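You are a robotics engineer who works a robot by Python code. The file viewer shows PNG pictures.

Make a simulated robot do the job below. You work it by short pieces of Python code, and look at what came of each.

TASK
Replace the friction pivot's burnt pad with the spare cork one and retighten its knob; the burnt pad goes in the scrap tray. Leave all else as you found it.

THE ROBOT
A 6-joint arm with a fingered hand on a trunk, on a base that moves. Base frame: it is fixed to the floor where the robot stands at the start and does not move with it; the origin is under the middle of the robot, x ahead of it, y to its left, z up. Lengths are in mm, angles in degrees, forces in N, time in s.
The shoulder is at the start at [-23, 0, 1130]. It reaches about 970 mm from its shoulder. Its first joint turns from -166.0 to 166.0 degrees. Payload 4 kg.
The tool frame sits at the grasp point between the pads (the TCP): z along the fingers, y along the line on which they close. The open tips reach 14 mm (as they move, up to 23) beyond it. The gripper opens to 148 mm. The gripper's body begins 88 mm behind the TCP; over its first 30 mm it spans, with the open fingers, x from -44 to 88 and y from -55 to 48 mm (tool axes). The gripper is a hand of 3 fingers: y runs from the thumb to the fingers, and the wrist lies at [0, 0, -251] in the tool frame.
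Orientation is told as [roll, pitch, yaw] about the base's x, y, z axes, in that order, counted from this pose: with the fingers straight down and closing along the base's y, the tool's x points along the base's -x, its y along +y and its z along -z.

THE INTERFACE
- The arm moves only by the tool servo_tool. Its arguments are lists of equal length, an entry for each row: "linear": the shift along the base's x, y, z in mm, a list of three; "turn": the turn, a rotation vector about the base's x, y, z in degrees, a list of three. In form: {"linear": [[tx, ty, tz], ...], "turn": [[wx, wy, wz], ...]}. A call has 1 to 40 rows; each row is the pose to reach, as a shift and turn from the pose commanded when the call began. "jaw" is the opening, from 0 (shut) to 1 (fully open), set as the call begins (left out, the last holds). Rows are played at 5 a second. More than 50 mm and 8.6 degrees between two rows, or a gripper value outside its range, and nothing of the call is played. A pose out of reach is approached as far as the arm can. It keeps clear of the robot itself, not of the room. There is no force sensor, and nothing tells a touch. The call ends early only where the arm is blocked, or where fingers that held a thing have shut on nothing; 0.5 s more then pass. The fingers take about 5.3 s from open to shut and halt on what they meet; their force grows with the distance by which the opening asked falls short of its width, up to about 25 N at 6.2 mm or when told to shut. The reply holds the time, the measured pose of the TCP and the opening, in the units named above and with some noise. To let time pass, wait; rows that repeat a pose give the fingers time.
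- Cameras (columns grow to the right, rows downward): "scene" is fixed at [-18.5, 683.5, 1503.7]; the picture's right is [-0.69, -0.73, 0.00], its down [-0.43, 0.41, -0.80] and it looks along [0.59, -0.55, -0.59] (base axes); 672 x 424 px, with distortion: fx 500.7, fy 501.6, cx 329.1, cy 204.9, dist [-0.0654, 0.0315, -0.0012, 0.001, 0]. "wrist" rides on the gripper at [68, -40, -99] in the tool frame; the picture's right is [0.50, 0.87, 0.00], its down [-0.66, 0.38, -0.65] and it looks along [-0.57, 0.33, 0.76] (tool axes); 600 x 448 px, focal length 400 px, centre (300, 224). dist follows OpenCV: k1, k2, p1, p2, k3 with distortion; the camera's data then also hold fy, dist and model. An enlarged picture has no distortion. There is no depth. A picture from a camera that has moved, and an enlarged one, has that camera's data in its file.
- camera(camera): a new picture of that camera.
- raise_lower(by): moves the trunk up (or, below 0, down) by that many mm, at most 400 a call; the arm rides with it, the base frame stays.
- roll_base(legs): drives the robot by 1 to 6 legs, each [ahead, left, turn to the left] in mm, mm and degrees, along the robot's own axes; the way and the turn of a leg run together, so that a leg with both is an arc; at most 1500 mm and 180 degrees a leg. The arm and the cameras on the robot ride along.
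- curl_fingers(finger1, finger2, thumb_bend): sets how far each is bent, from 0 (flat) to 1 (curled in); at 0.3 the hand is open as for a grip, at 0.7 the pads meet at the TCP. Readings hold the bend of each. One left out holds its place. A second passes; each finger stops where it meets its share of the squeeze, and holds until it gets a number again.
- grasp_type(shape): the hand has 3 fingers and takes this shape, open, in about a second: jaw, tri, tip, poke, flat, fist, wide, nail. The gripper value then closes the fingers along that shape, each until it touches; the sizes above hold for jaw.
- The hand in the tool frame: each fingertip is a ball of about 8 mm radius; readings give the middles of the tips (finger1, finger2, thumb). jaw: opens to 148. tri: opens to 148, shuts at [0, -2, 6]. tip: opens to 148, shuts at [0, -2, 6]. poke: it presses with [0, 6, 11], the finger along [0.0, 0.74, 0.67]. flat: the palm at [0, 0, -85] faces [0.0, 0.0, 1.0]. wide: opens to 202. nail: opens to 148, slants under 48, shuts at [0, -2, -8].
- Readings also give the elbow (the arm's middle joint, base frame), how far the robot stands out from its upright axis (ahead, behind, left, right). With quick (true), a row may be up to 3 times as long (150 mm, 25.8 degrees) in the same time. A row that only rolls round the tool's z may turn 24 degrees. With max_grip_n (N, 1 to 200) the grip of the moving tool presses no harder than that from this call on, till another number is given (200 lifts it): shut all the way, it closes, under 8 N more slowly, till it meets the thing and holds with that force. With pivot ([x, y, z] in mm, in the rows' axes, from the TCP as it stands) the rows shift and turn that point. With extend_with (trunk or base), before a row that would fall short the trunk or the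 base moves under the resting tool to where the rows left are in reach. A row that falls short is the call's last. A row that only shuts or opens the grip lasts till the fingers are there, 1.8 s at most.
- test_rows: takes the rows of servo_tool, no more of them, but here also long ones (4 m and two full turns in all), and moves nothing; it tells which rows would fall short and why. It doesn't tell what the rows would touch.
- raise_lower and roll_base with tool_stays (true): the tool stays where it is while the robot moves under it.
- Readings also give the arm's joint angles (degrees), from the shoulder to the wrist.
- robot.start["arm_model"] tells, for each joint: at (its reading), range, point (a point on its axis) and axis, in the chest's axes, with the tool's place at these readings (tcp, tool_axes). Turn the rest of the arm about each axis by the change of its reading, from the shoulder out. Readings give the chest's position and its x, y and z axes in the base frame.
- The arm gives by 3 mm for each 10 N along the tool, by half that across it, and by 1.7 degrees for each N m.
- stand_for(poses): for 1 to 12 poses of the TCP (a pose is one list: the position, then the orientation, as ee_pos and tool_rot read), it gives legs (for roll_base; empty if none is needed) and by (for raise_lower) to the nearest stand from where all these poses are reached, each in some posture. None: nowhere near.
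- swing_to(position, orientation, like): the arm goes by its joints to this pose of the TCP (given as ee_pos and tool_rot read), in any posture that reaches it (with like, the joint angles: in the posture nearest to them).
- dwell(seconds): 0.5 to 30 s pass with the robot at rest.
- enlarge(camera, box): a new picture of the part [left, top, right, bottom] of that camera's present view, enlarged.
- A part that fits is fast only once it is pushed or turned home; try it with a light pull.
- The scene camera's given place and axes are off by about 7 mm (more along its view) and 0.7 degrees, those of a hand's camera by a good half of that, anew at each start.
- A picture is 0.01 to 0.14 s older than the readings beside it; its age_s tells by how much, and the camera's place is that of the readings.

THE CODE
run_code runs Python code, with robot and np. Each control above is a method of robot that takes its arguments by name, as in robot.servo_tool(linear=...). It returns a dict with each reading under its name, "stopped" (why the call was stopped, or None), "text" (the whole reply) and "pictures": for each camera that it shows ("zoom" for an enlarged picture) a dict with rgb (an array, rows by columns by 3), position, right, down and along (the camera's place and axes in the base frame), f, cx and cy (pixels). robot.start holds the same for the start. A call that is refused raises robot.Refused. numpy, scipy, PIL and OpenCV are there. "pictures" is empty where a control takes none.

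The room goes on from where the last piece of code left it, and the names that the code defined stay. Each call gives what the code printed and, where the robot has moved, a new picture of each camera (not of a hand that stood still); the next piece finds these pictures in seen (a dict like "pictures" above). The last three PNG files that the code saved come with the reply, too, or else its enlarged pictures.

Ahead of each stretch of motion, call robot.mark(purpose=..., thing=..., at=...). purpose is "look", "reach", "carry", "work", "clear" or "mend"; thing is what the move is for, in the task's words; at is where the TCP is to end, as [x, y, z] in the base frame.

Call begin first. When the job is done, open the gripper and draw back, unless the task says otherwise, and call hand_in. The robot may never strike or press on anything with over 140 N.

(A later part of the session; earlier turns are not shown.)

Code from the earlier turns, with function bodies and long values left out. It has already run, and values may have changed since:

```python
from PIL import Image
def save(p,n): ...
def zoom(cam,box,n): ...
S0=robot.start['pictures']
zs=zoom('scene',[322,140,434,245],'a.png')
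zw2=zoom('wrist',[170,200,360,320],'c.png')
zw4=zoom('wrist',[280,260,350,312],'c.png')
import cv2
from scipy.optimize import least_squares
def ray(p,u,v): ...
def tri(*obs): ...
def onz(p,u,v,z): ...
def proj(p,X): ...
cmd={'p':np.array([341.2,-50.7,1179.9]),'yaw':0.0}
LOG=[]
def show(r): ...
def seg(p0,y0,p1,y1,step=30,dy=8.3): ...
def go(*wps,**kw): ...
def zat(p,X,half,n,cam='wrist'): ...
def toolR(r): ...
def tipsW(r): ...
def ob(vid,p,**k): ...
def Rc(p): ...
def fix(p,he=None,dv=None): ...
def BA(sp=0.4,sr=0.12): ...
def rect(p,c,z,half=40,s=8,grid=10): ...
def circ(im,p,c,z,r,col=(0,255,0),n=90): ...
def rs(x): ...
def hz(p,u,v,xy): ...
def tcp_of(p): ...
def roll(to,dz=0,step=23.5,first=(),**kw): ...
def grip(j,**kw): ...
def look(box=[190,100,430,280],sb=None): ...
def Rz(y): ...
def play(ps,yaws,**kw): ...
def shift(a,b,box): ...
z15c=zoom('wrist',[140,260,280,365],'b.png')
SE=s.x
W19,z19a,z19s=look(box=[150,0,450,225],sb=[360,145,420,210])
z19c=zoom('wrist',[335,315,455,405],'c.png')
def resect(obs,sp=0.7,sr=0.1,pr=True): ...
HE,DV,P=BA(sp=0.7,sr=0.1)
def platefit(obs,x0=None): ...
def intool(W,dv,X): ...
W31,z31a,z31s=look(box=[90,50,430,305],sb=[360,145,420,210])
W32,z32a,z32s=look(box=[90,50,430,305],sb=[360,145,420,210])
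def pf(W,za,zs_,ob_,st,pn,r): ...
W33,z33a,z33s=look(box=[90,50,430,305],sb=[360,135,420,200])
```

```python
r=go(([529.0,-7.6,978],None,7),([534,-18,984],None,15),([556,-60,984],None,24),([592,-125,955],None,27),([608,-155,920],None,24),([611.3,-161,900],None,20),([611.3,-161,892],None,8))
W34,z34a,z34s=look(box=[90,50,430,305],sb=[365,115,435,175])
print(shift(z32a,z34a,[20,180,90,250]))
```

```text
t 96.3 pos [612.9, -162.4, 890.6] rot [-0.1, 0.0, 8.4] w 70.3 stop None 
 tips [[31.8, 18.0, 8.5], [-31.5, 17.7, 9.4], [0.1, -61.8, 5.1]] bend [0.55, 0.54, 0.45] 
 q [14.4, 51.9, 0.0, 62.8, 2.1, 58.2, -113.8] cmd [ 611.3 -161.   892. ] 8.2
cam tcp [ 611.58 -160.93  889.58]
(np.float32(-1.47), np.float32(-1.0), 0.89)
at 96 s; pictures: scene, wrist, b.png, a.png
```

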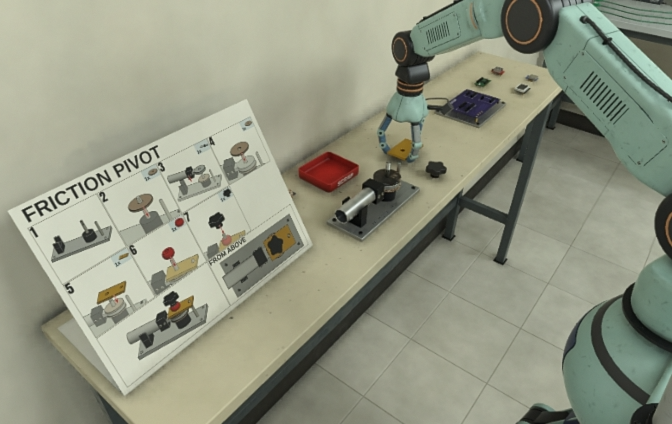

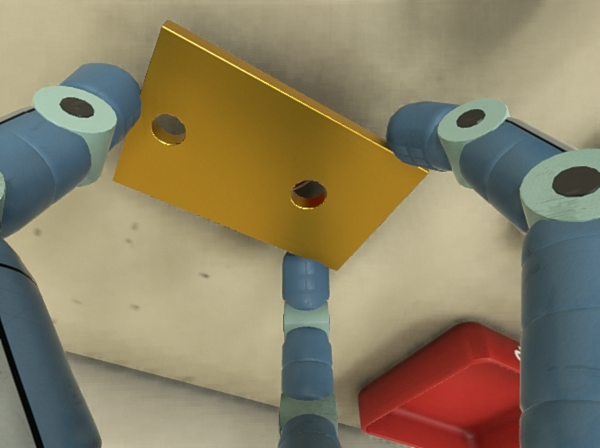

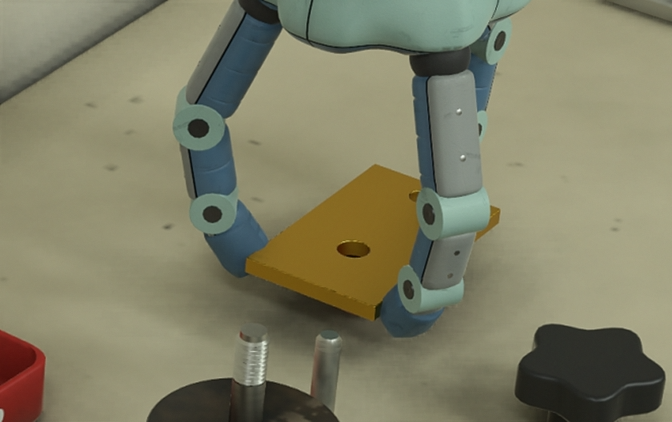

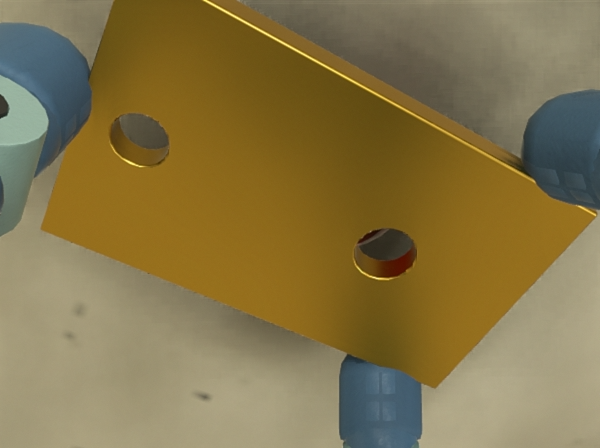

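```python
s=fix(z34s,SE);h=onz(s,353,249,884.8);sp=onz(s,371,260,875.6);com=h[:2]+14.3*np.array([0.146,-0.989]);print(h,sp,com)
if np.linalg.norm(com-sp[:2])<3.5:
    r=go(([611.3,-160.5,887.2],None,2.4))
    W35,z35a,z35s=look(box=[90,50,430,305],sb=[365,115,435,175])
    print(shift(z34s,z35s,[320,230,385,270]),proj(s,[[613,-172,880],[613,-172,879]]),shift(z34a,z35a,[20,180,90,250]),shift(z34a,z35a,[340,215,430,295]))
```

```text
[ 611.96 -160.16  884.8 ] [ 612.42 -171.69  875.6 ] [ 614.05 -174.3 ]
t 97.3 pos [611.7, -161.3, 885.5] rot [-0.1, -0.1, 8.4] w 70.3 stop None 
 tips [[31.8, 18.0, 8.5], [-31.5, 17.7, 9.4], [0.1, -61.8, 5.1]] bend [0.55, 0.54, 0.45] 
 q [14.3, 52.0, 0.0, 63.2, 2.0, 57.5, -113.7] cmd [ 611.3 -160.5  887.2] 8.2
cam tcp [ 610.08 -161.12  885.46]
(np.float32(-1.17), np.float32(10.39), 0.965) [[371.54 248.1 ]
 [371.25 250.59]] (np.float32(0.0), np.float32(0.38), 0.983) (np.float32(0.73), np.float32(0.77), 0.939)
at 97 s; pictures: scene, wrist, b.png, a.png
```

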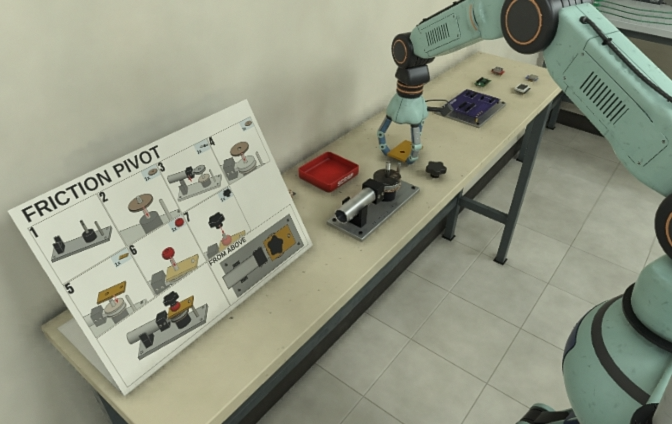

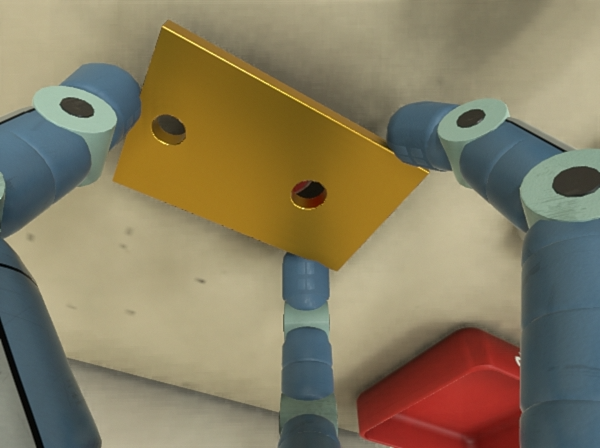

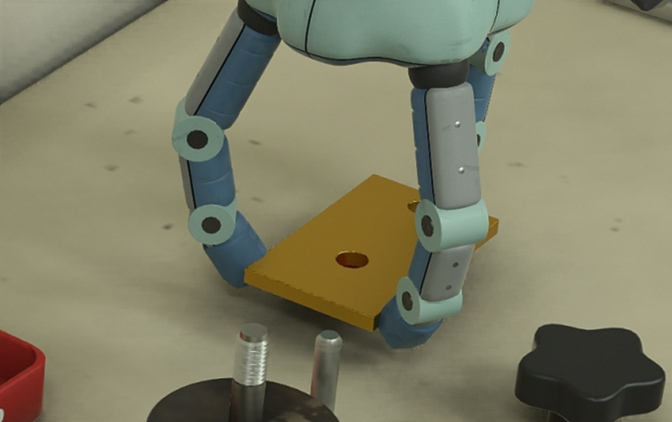

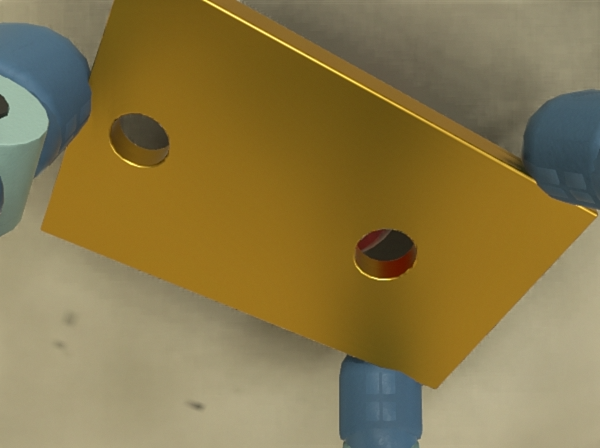

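```python
robot.mark(purpose='clear',thing='pressure plate',at=[611,-160,915])
r=robot.curl_fingers(finger1=0.48,finger2=0.48,thumb_bend=0.35);show(r);LOG.append(r)
W36,z36a,z36s=look(box=[90,50,430,305],sb=[365,115,435,175])
print(shift(z35s,z36s,[320,240,385,280]))
z36t=zoom('scene',[360,150,420,210],'c.png')
```

```text
t 98.5 pos [611.6, -161.5, 885.9] rot [-0.2, -0.1, 8.4] w 93.4 stop None 
 tips [[42.5, 23.1, 5.7], [-41.8, 24.3, 6.2], [0.0, -73.9, 6.3]] bend [0.48, 0.48, 0.37] 
 q [14.3, 52.0, 0.0, 63.2, 2.0, 57.6, -113.7] cmd [ 611.3 -160.5  887.2] 8.2
cam tcp [ 609.99 -161.31  885.82]
(np.float32(0.5), np.float32(-0.05), 0.988)
at 98 s; pictures: scene, wrist, b.png, a.png, c.png
```

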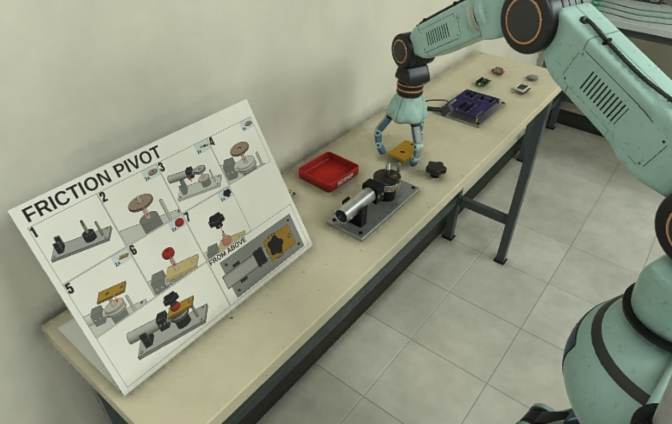

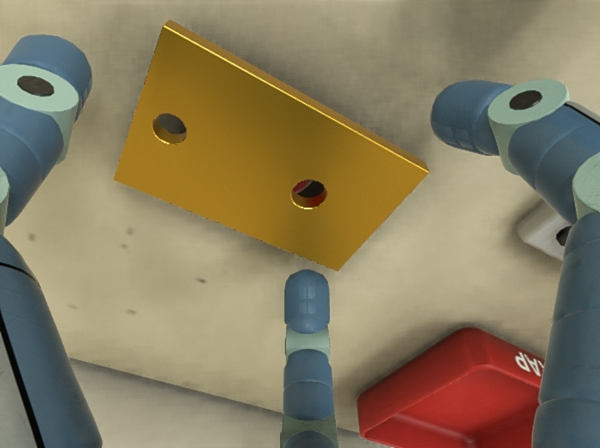

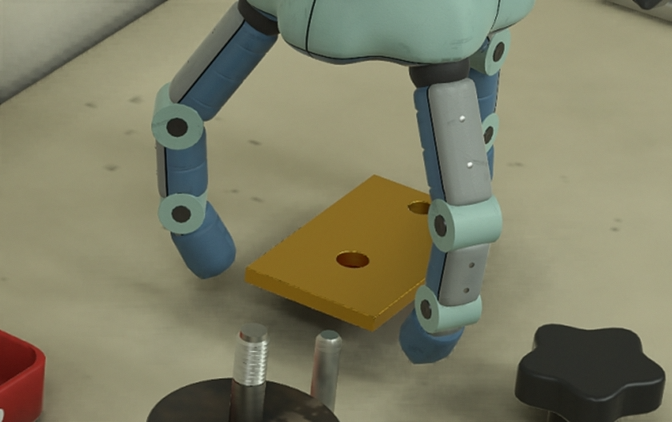

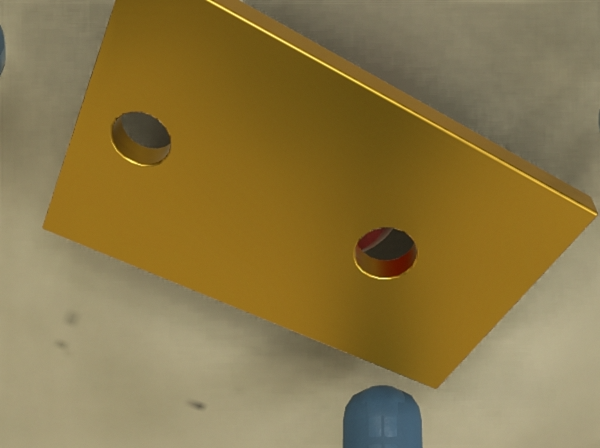

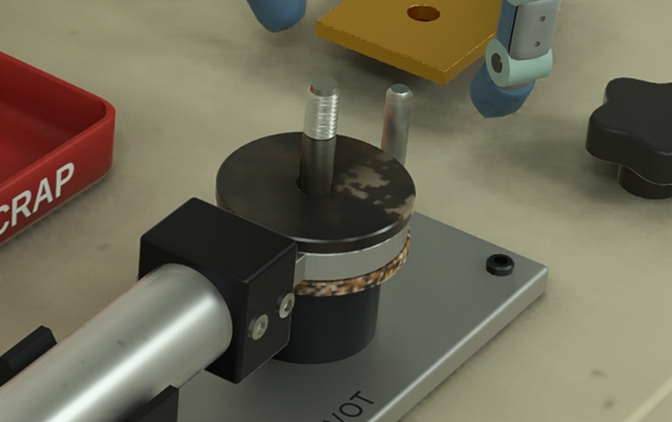

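```python
r=go(([611.3,-160.5,910],None,12))
robot.mark(purpose='reach',thing='burnt pad',at=[533,-6,924])
r=go(([598,-135,955],14,28),([565,-70,984],21,30),([538,-15,982],26,32),([533.4,-7,970],26.4,20),([533.4,-7,952],26.4,10),jaw=0.54,max_grip_n=12)
W37,z37a,z37s=look(box=[170,0,450,210],sb=[360,150,420,210])
```

```text
t 99.3 pos [610.4, -159.8, 910.5] rot [-0.2, -0.1, 8.4] w 93.3 stop None 
 tips [[42.5, 23.1, 5.7], [-41.8, 24.3, 6.2], [0.0, -73.9, 6.3]] bend [0.48, 0.48, 0.37] 
 q [14.4, 50.0, 0.0, 63.1, 1.9, 59.7, -113.6] cmd [ 611.3 -160.5  910. ] 8.2
t 101.8 pos [534.3, -5.9, 950.2] rot [-0.2, 0.1, 26.7] w 79.8 stop None 
 tips [[40.7, 23.7, 6.5], [-40.9, 23.8, 5.5], [-0.1, -48.4, 5.8]] bend [0.48, 0.49, 0.48] 
 q [0.5, 32.2, 0.0, 90.5, -0.3, 49.9, -117.0] cmd [533.4  -7.  952. ] 26.4
cam tcp [534.15  -5.59 949.99]
at 102 s; pictures: scene, wrist, b.png, a.png
```

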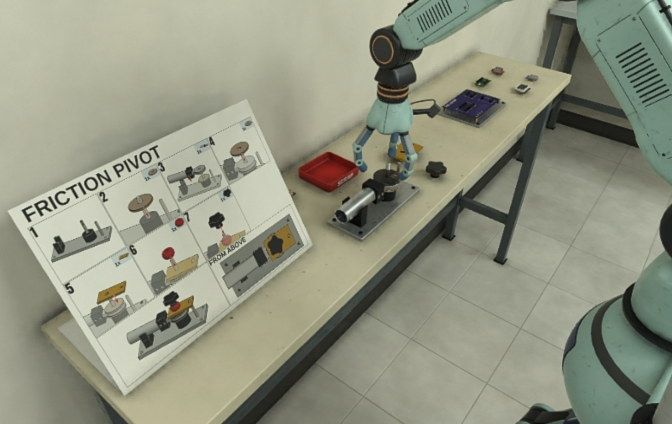

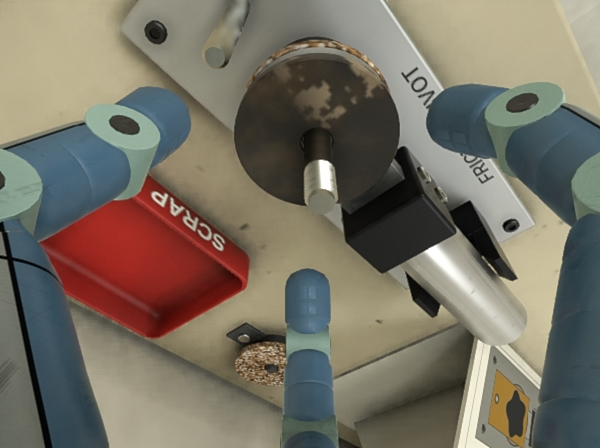

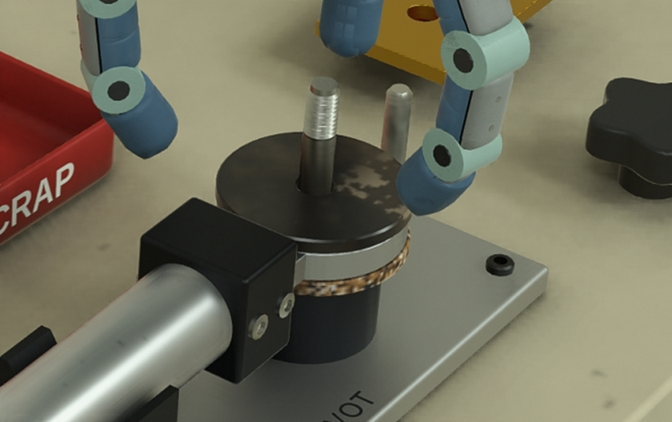

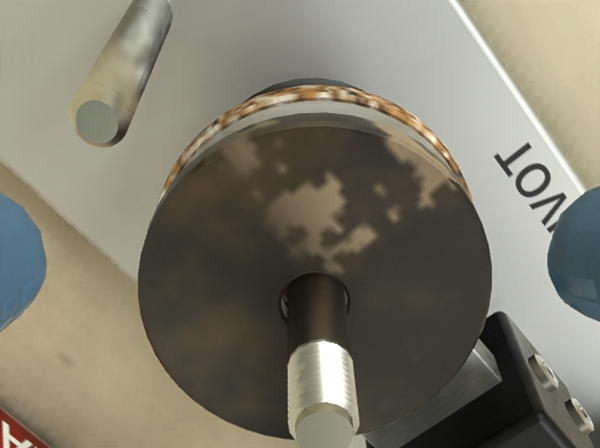

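```python
z37b=zoom('wrist',[230,20,410,230],'c.png')
dv=resect([(z37a,'stud',325,434),(z37a,'pin',97,122),(W37,'s3',155,33),(W37,'s2',511,226)]);DV[37]=dv
a=fix(z37a,dv=dv);s=fix(z36t,SE);print(intool(W37,dv,P['stud']))
def fitcirc(pts):
    pts=np.array(pts)[:,:2];f=least_squares(lambda x:np.linalg.norm(pts-x[:2],axis=1)-x[2],[*pts.mean(0),20]);return f.x,np.abs(f.fun).max()
rim=[(139,290),(491,280),(315,126),(200,170),(440,176),(190,392),(436,390),(250,422)]
for z in (918,919,920): print(z,fitcirc([onz(a,u,v,z) for u,v in rim]),fitcirc([onz(s,u,v,z) for u,v in [(217,185),(415,188),(290,133),(350,136),(320,241),(380,229),(240,148)]]))
def up(p,k=2):
    q=dict(p);q['rgb']=cv2.resize(p['rgb'],None,fx=k,fy=k,interpolation=cv2.INTER_CUBIC);q['f']=p['f']*k;q['cx']=p['cx']*k+(k-1)/2;q['cy']=p['cy']*k+(k-1)/2;return q
C=P['stud'][:2]
for p,n in ((a,'a.png'),(s,'b.png')):
    q=up(p);im=(255*(q['rgb']/255.)**0.7).astype(np.uint8)
    for z,rr,col in [(919,29.6,(0,255,0)),(914.5,29.6,(0,255,255)),(906.5,28.3,(255,0,255)),(902,29.6,(255,255,0))]: circ(im,q,C,z,rr,col,n=240)
    Image.fromarray(im).save(n)
w=fix(W37,dv=dv);w19=fix(W19,dv=DV[19]);w0=fix(zw2,dv=DV[0]);sq=fix(zs,SE)
print(tri((w,152,337),(w0,263,316),(sq,18,117)),tri((w,246,285),(w0,333,194),(sq,133,179)),tri((w19,161,317),(w0,44,256),(sq,133,48)))
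```

```text
dv [-0.1  -0.16  0.46  0.01 -0.01 -0.01] res [ 0.39  0.25 -0.41 -0.29  0.2   0.03 -0.15  0.39]
(array([ 4.73,  2.17, -4.25]), array([534.08,  -5.74, 950.47]))
918 (array([528.97,  -6.72,  29.29]), np.float64(0.90267810603358)) (array([529.79,  -8.06,  29.49]), np.float64(0.6981726210891104))
919 (array([528.7 ,  -7.2 ,  29.07]), np.float64(0.8958041188376669)) (array([528.83,  -6.87,  29.44]), np.float64(0.6969764015108346))
920 (array([528.43,  -7.68,  28.85]), np.float64(0.8889301338663635)) (array([527.87,  -5.67,  29.39]), np.float64(0.6957801808783302))
(array([717.52,  78.43, 884.63]), [1.28, 1.28, 0.5]) (array([628.89,  71.37, 883.47]), [0.46, 0.53, 0.07]) (array([731.51, -24.13, 882.36]), [0.34, 0.36, 0.03])
at 102 s; pictures: c.png, a.png, b.png
```

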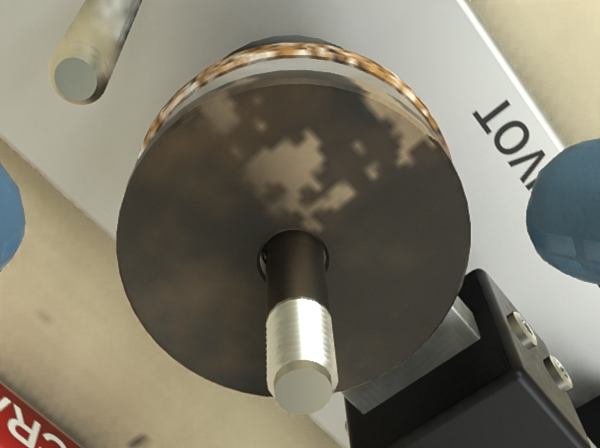

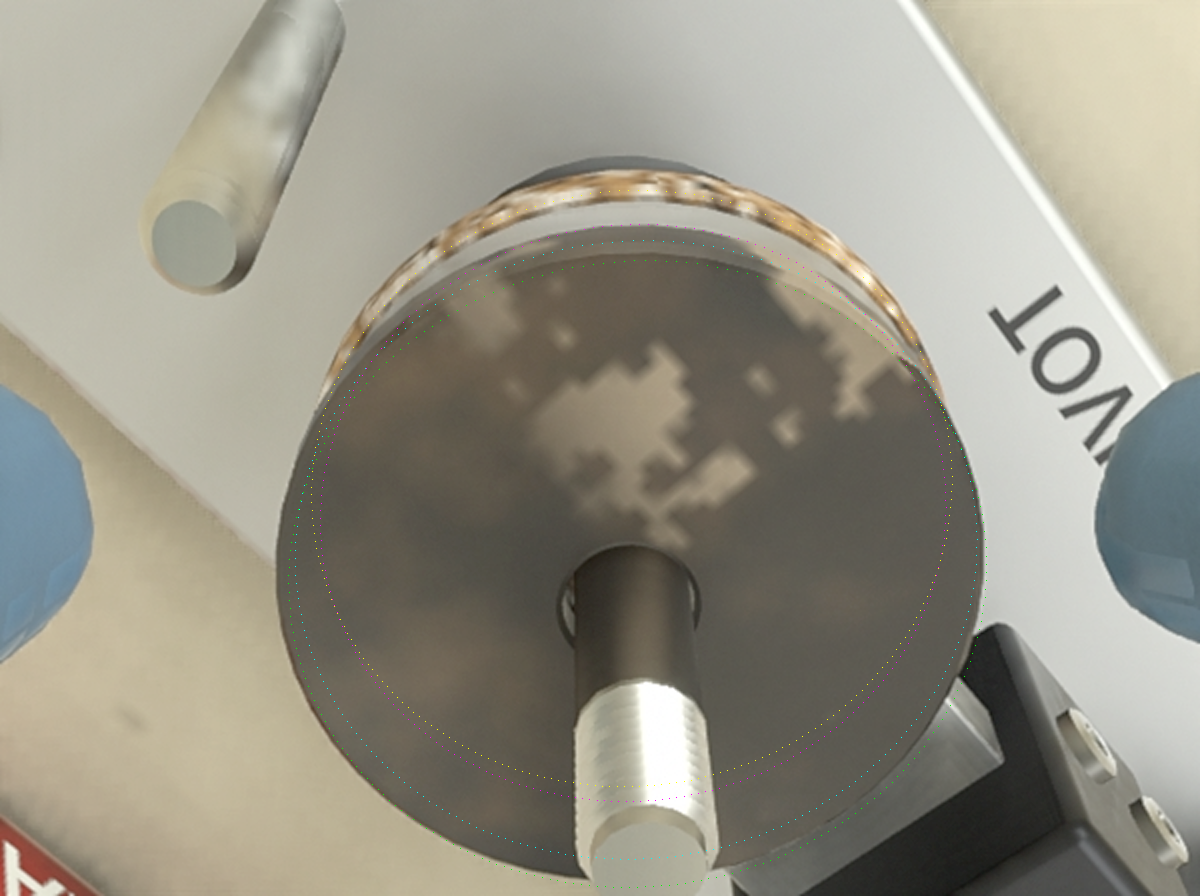

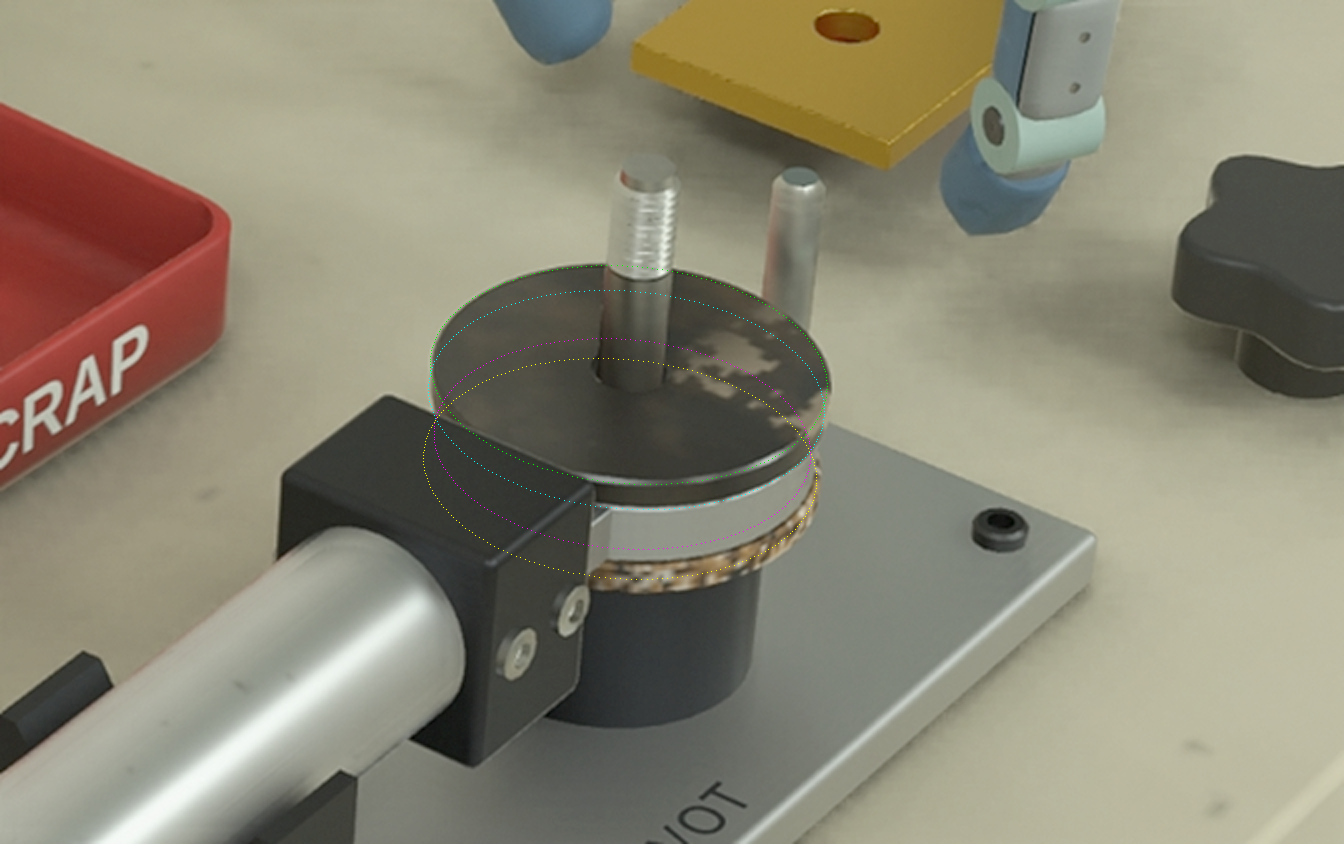

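```python
r=go(([533.3,-7.3,932],None,7),([533.3,-7.3,924.5],None,3))
W38,z38a,z38s=look(box=[150,70,470,310],sb=[360,150,420,210])
```

```text
t 103.2 pos [533.5, -7.5, 925.0] rot [-0.2, 0.1, 26.7] w 79.8 stop None 
 tips [[40.7, 23.7, 6.5], [-40.9, 23.8, 5.5], [-0.1, -48.4, 5.8]] bend [0.48, 0.49, 0.48] 
 q [0.7, 34.5, 0.0, 91.3, -0.2, 46.8, -117.3] cmd [533.3  -7.3 924.5] 26.4
cam tcp [533.76  -9.27 923.88]
at 103 s; pictures: scene, wrist, b.png, a.png
```

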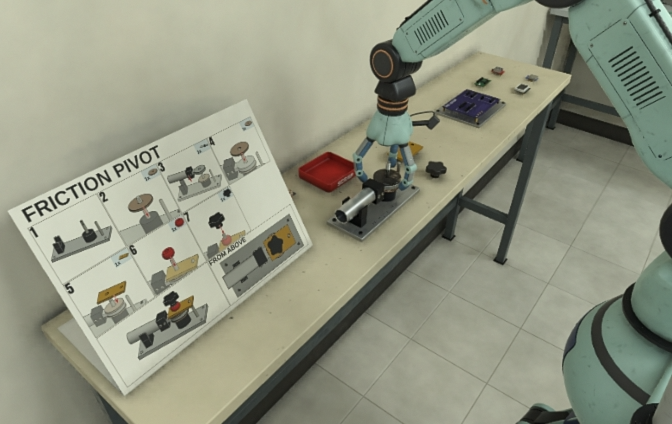

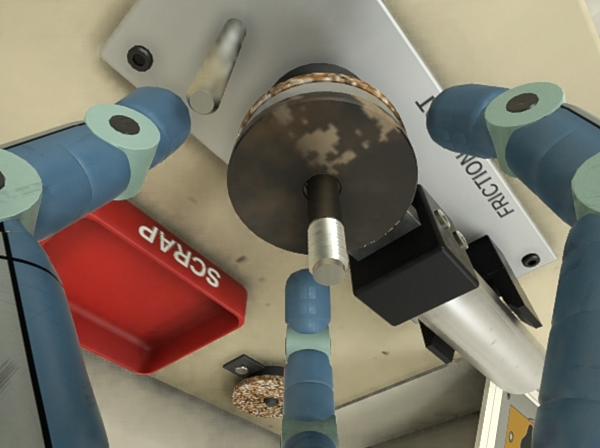

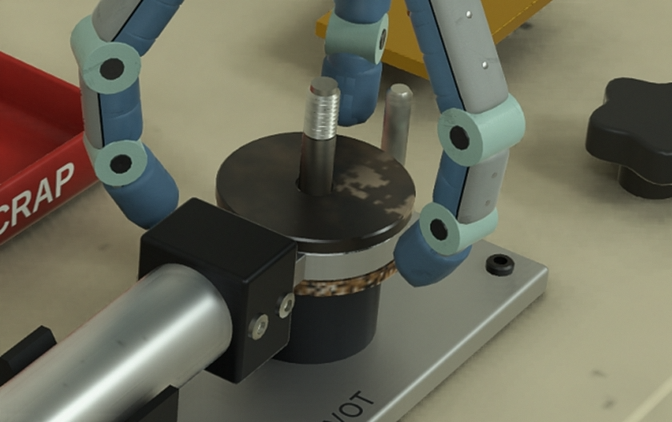

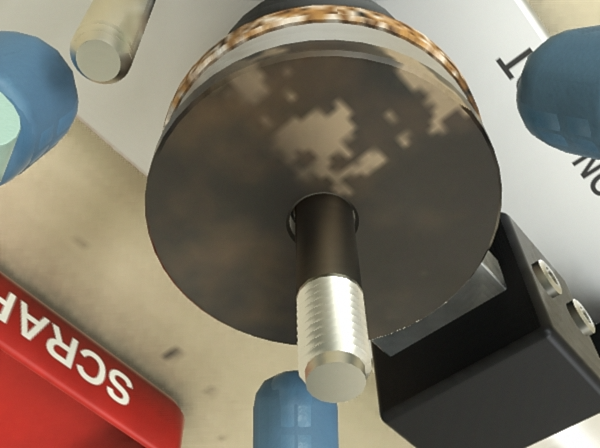

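```python
dv=resect([(z38a,'stud',336,383),(z38a,'pin',98,61),(W38,'s3',140,60),(W38,'s2',531,260)]);DV[38]=dv
tt=intool(W38,dv,P['stud']);print(tt)
if 922.8<tt[1][2]<924.8:
    r=grip(0.0,max_grip_n=10)
    W39,z39a,z39s=look(box=[150,70,470,310],sb=[360,150,420,210])
```

```text
dv [-0.12  0.98  0.15  0.06 -0.02  0.  ] res [ 0.41 -0.6  -0.02  0.43 -0.38  0.18 -0.11  1.31]
(array([  3.32,   4.07, -30.61]), array([533.68,  -8.18, 924.11]))
t 105.2 pos [533.4, -7.6, 925.2] rot [-0.2, 0.1, 26.7] w 53.2 stop None 
 tips [[32.9, 18.8, 5.3], [-28.9, 16.7, 5.5], [0.9, -30.8, 5.8]] bend [0.54, 0.56, 0.57] 
 q [0.7, 34.5, 0.0, 91.3, -0.2, 46.8, -117.2] cmd [533.3  -7.3 924.5] 26.4
cam tcp [533.59  -9.28 923.98]
at 105 s; pictures: scene, wrist, b.png, a.png
```

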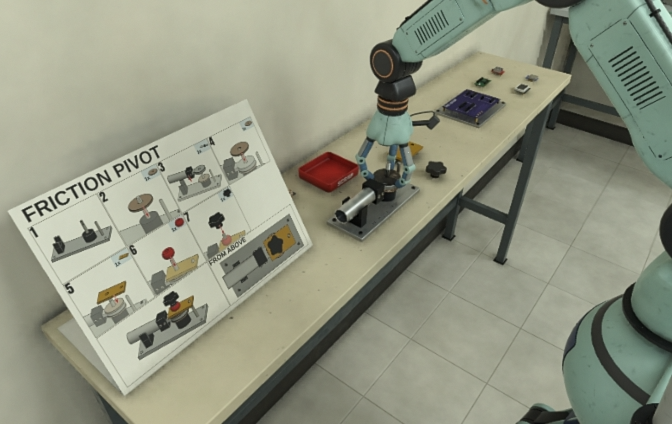

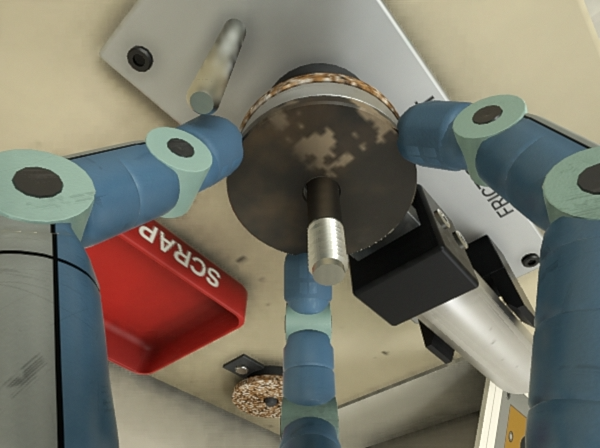

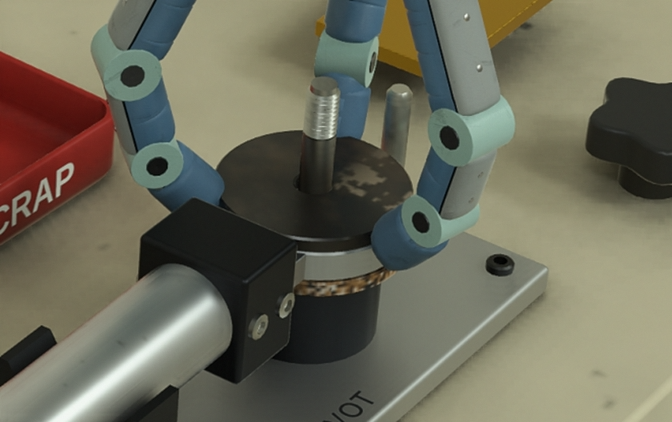

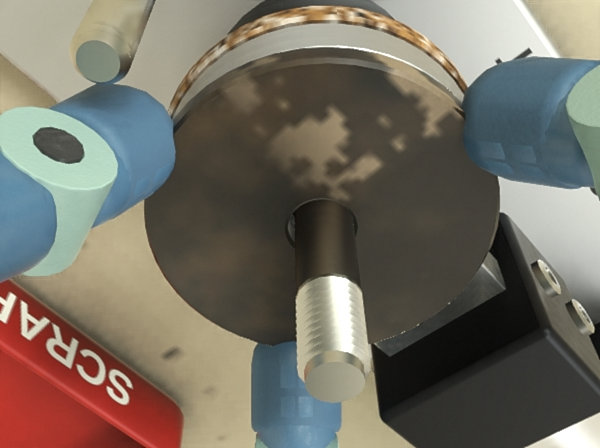

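```python
robot.mark(purpose='carry',thing='burnt pad',at=[683,22,880])
r=go(([533.3,-7.8,932],None,2.6))
W40,z40a,z40s=look(box=[150,70,470,310],sb=[360,150,420,210])
```

```text
t 106.1 pos [533.0, -8.3, 931.9] rot [-0.3, 0.0, 26.7] w 53.2 stop None 
 tips [[32.9, 18.8, 5.3], [-28.9, 16.7, 5.5], [0.9, -30.8, 5.8]] bend [0.54, 0.56, 0.57] 
 q [0.7, 33.8, 0.0, 91.2, -0.2, 47.6, -117.2] cmd [533.3  -7.8 932. ] 26.4
cam tcp [533.15  -8.22 931.68]
at 106 s; pictures: scene, wrist, b.png, a.png
```

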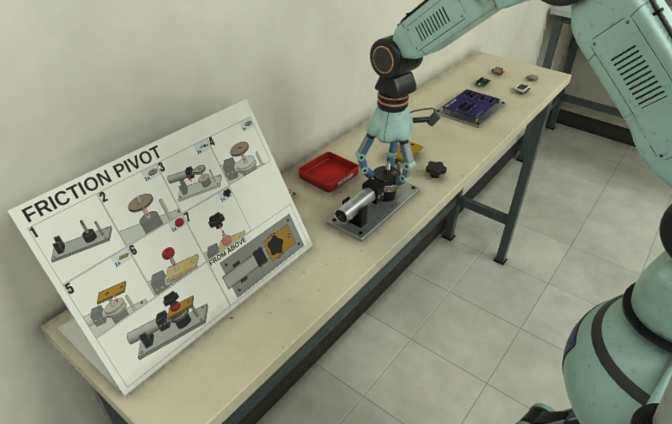

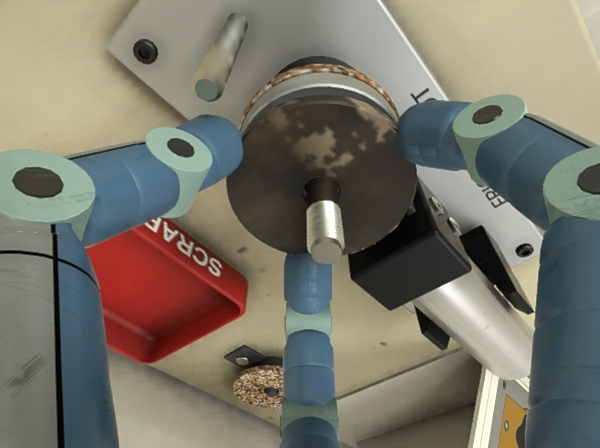

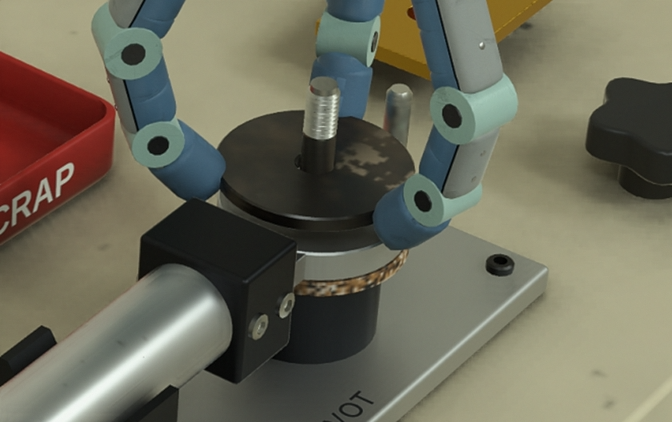

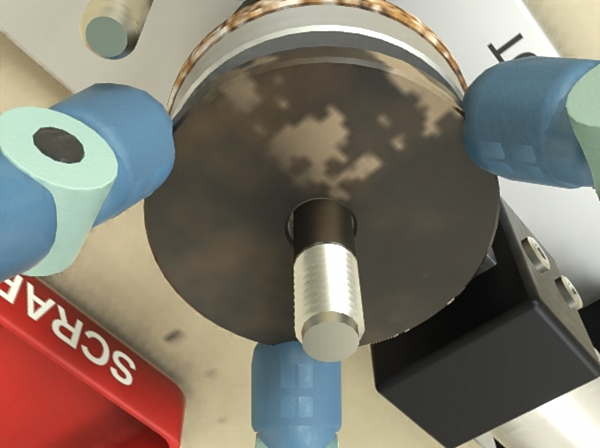

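```python
def onplane(p,u,v,p0,n):
    o,d=ray(p,u,v);return o+d*((np.array(p0)-o)@n)/(d@n)
for zz,T,pts in ((z39s,np.array([533.7,-8.2,924.1]),[(156,166),(133,76),(196,200)]),(z38s,np.array([533.7,-8.2,924.1]),[(120,164),(112,69),(152,205)])):
    s=fix(zz,SE);ang=np.radians(56.7);e=np.array([np.cos(ang),np.sin(ang),0]);n=np.array([-np.sin(ang),np.cos(ang),0])
    for (u,v),off in zip(pts,(10,11,0)):
        q=onplane(s,u,v,T+n*off,n)-T;print(round(q@e,1),round(q[2],1))
Image.fromarray(np.hstack([rect(fix(zs,SE),[680,24],883.5,70,4),rect(fix(zw2,dv=DV[0]),[680,24],883.5,70,4)])).save('a.png')
# board's side plane
f1_,f2_=np.array([521,216,860.]),np.array([711.2,246.4,860.]);e=(f2_-f1_)/np.linalg.norm(f2_-f1_);n=np.array([-e[1],e[0],0])
sc=fix(S0['scene'],SE);print('board apex',onplane(sc,247,99,f1_,n),'foot',onplane(sc,313,246,f1_,n),'peg to board',(f1_-P['peg'])@n)
w1,w2=np.array([758.5,106.4,0]),np.array([720.6,375.9,0]);e2=(w2-w1)/np.linalg.norm(w2-w1);n2=np.array([e2[1],-e2[0],0]);print('peg to wall',(w1-P['peg'])@n2,n2)
print(onz(sc,42,325,860),onz(sc,290,168,860),onz(sc,400,97,860))
zz=zoom('scene',[340,0,480,130],'b.png');print(proj(fix(zz,SE),[[533,-8,932+251],[533,-8,932+136],[533,-8,932+88]]),zz['f']/((np.array([533,-8,1183])-zz['position'])@zz['along']))
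```

```text
49.6 10.2
58.2 42.6
33.9 -10.0
60.5 12.0
64.6 45.6
47.4 -10.4
board apex [ 659.28  238.1  1126.2 ] foot [515.43 215.11 864.87] peg to board 72.97333860769898
peg to wall 70.15695235622282 [0.99 0.14 0.  ]
[672.93 670.48 860.  ] [764.53  67.05 860.  ] [ 848.11 -431.81  860.  ]
[[292.23 174.67]
 [275.27 361.1 ]
 [268.88 431.31]] 1.7872422387166664
at 106 s; pictures: a.png, b.png
```

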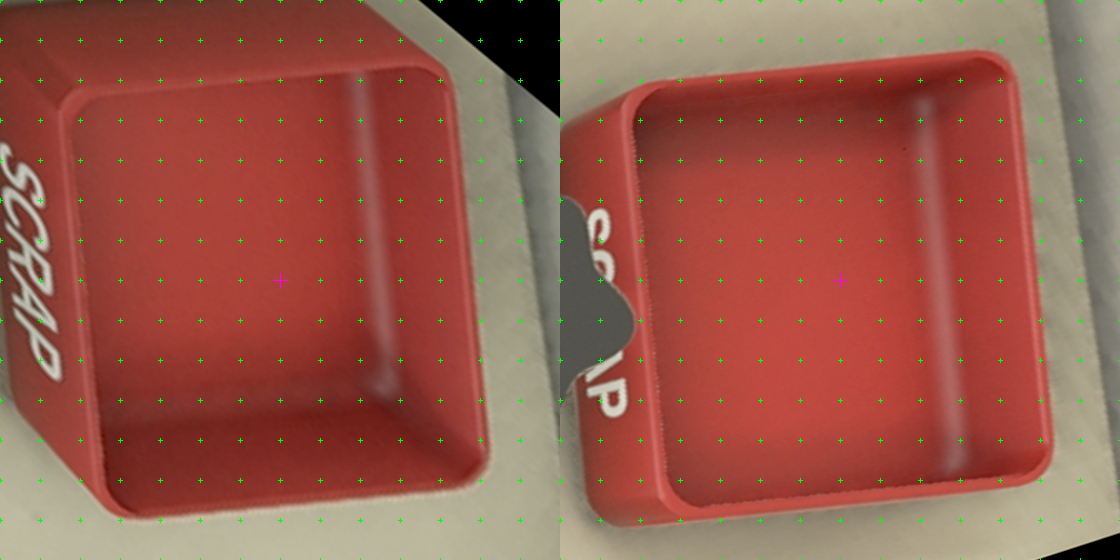

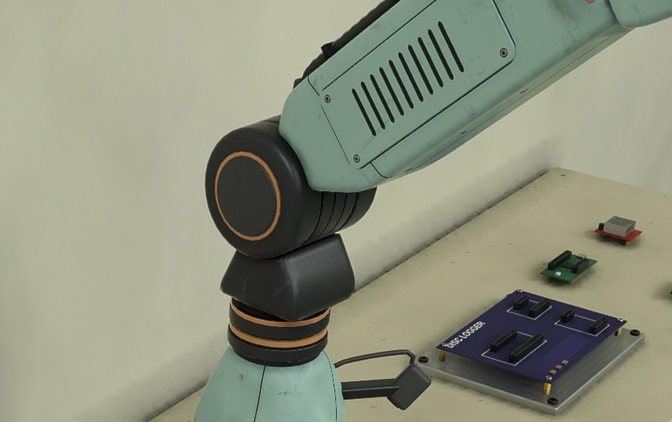

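```python
robot.mark(purpose='carry',thing='burnt pad',at=[688,24,890])
r=go(([533.3,-7.8,978],None,7),([545,-5,985],27,20),([610,8,975],31,33),([670,20,940],34,35),([687,23.5,910],35,22),([688,23.5,898],35,12),([688,23.5,890],35,5))
W41,z41a,z41s=look(box=[100,20,520,335],sb=[285,125,375,205])
```

```text
t 110.5 pos [686.8, 23.5, 888.8] rot [-0.1, 0.2, 35.1] w 53.1 stop None 
 tips [[32.9, 18.8, 5.3], [-29.1, 16.3, 5.7], [-0.2, -31.7, 5.4]] bend [0.54, 0.56, 0.57] 
 q [-2.1, 66.0, 0.0, 33.1, -0.5, 73.7, -123.0] cmd [688.   23.5 890. ] 35.0
cam tcp [688.46  25.18 888.21]
at 111 s; pictures: scene, wrist, b.png, a.png
```

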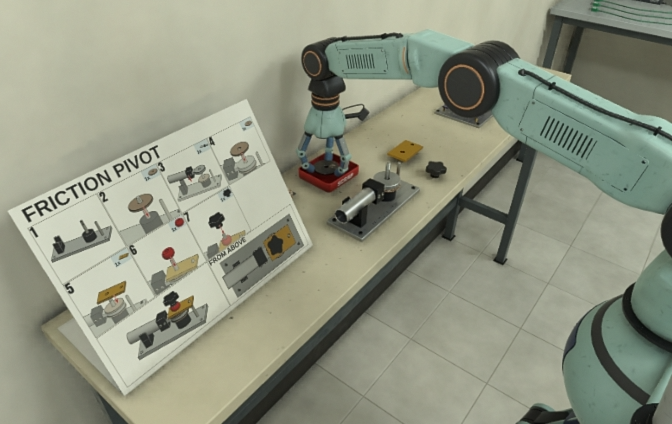

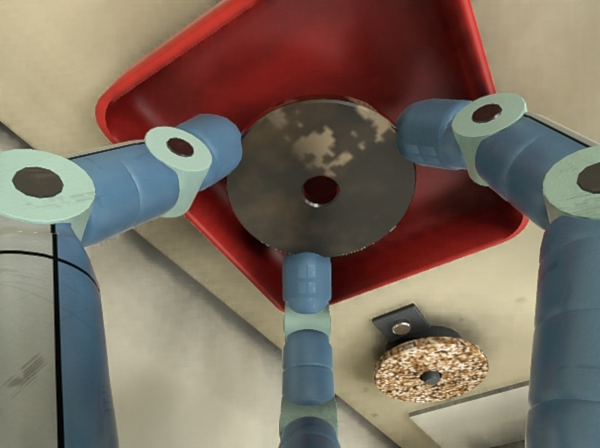

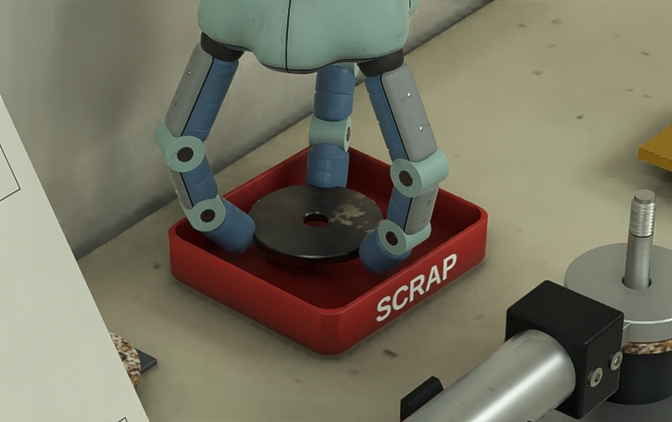

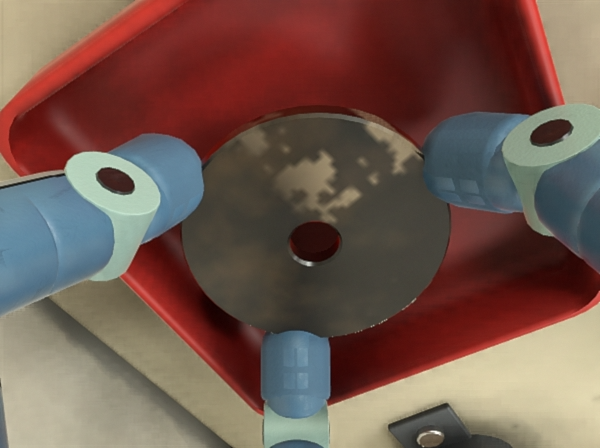

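```python
robot.mark(purpose='clear',thing='burnt pad',at=[686,25,915])
r=grip(0.47)
W42,z42a,z42s=look(box=[355,295,515,415],sb=[285,125,375,205])
T=np.array([679,167.4,879.])-cmd['p']
print(robot.test_rows(linear=[[0,0,25],[float(T[0]),float(T[1]),25],[float(a) for a in T]],turn=[[0,0,0],[0,0,-5],[0,0,-5]])['text'])
```

```text
t 111.5 pos [686.7, 23.2, 889.0] rot [-0.1, 0.2, 35.1] w 70.6 stop None 
 tips [[38.8, 21.9, 7.0], [-36.8, 21.0, 5.4], [-0.6, -43.0, 6.0]] bend [0.5, 0.51, 0.51] 
 q [-2.1, 66.0, 0.0, 33.2, -0.5, 73.7, -123.0] cmd [688.   23.5 890. ] 35.0
cam tcp [688.29  24.87 888.41]
every row is in reach
fingertips at the last pose, as now bent (base frame): [[634.0, 167.0, 873.0], [700.0, 205.0, 873.0], [700.0, 131.0, 873.0]]
at 112 s; pictures: scene, wrist, b.png, a.png
```

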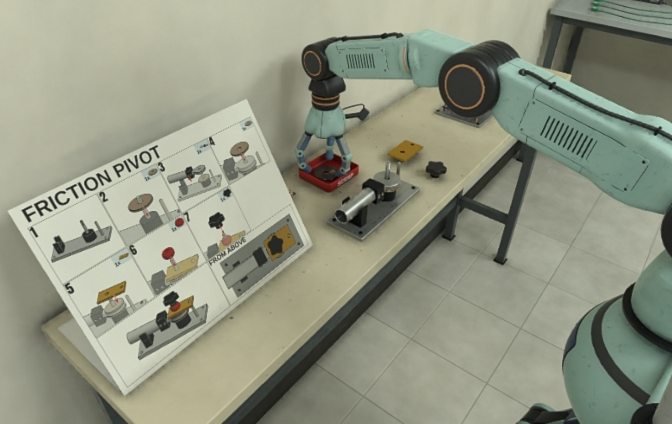

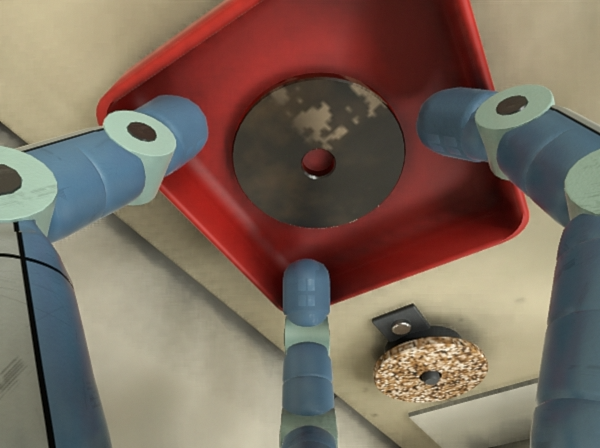

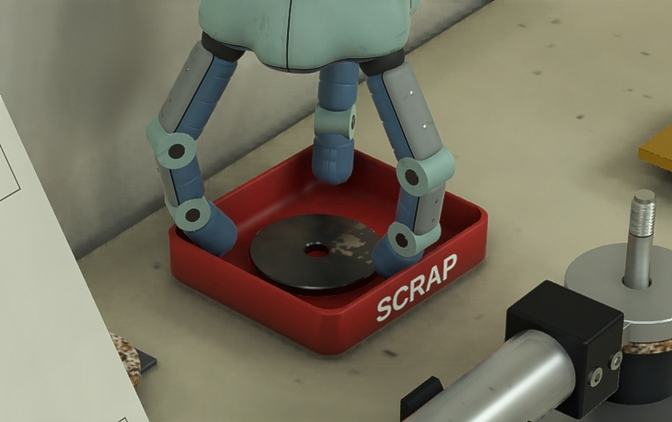

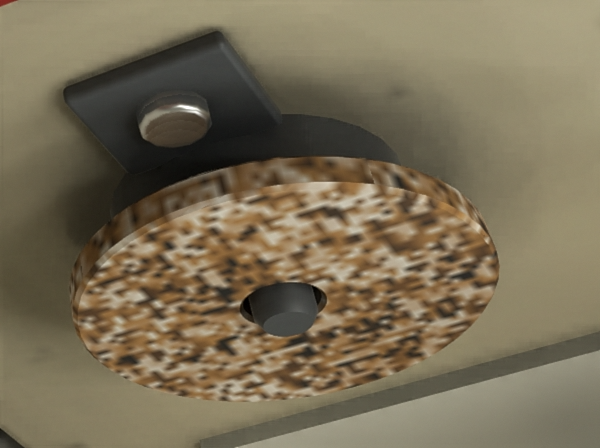

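```python
a=fix(z42a)
print('peg',tri((a,288,324),(fix(z19c,dv=DV[19]),301,281),(fix(z15c,dv=DV[15]),281,309),(fix(zw4,dv=DV[0]),310,269)))
print('screw',tri((a,173,126),(fix(z19c,dv=DV[19]),138,156),(fix(z15c,dv=DV[15]),190,166),(fix(zw4,dv=DV[0]),142,170)))
robot.mark(purpose='reach',thing='spare cork pad',at=[679,167,879])
r=go(([688,23.5,914],None,13),([686,45,922],34,25),([680,140,918],31,33),([679,162,912],30,24),([679,167,903],30,12))
W43,z43a,z43s=look(box=[190,30,430,210],sb=[255,115,345,205])
```

```text
peg (array([679.79, 168.07, 879.04]), [0.28, 0.09, 0.28, 0.25])
screw (array([685.17, 136.42, 865.06]), [0.47, 0.32, 0.59, 0.27])
t 113.5 pos [682.1, 168.3, 900.4] rot [-0.3, -0.2, 30.0] w 70.3 stop None 
 tips [[37.1, 22.1, 6.0], [-36.8, 21.0, 5.4], [-0.6, -43.0, 6.0]] bend [0.51, 0.51, 0.51] 
 q [-13.8, 71.8, 0.0, 19.5, -2.0, 81.3, -106.0] cmd [679. 167. 903.] 30.0
cam tcp [681.66 169.37 901.19]
at 114 s; pictures: scene, wrist, b.png, a.png
```

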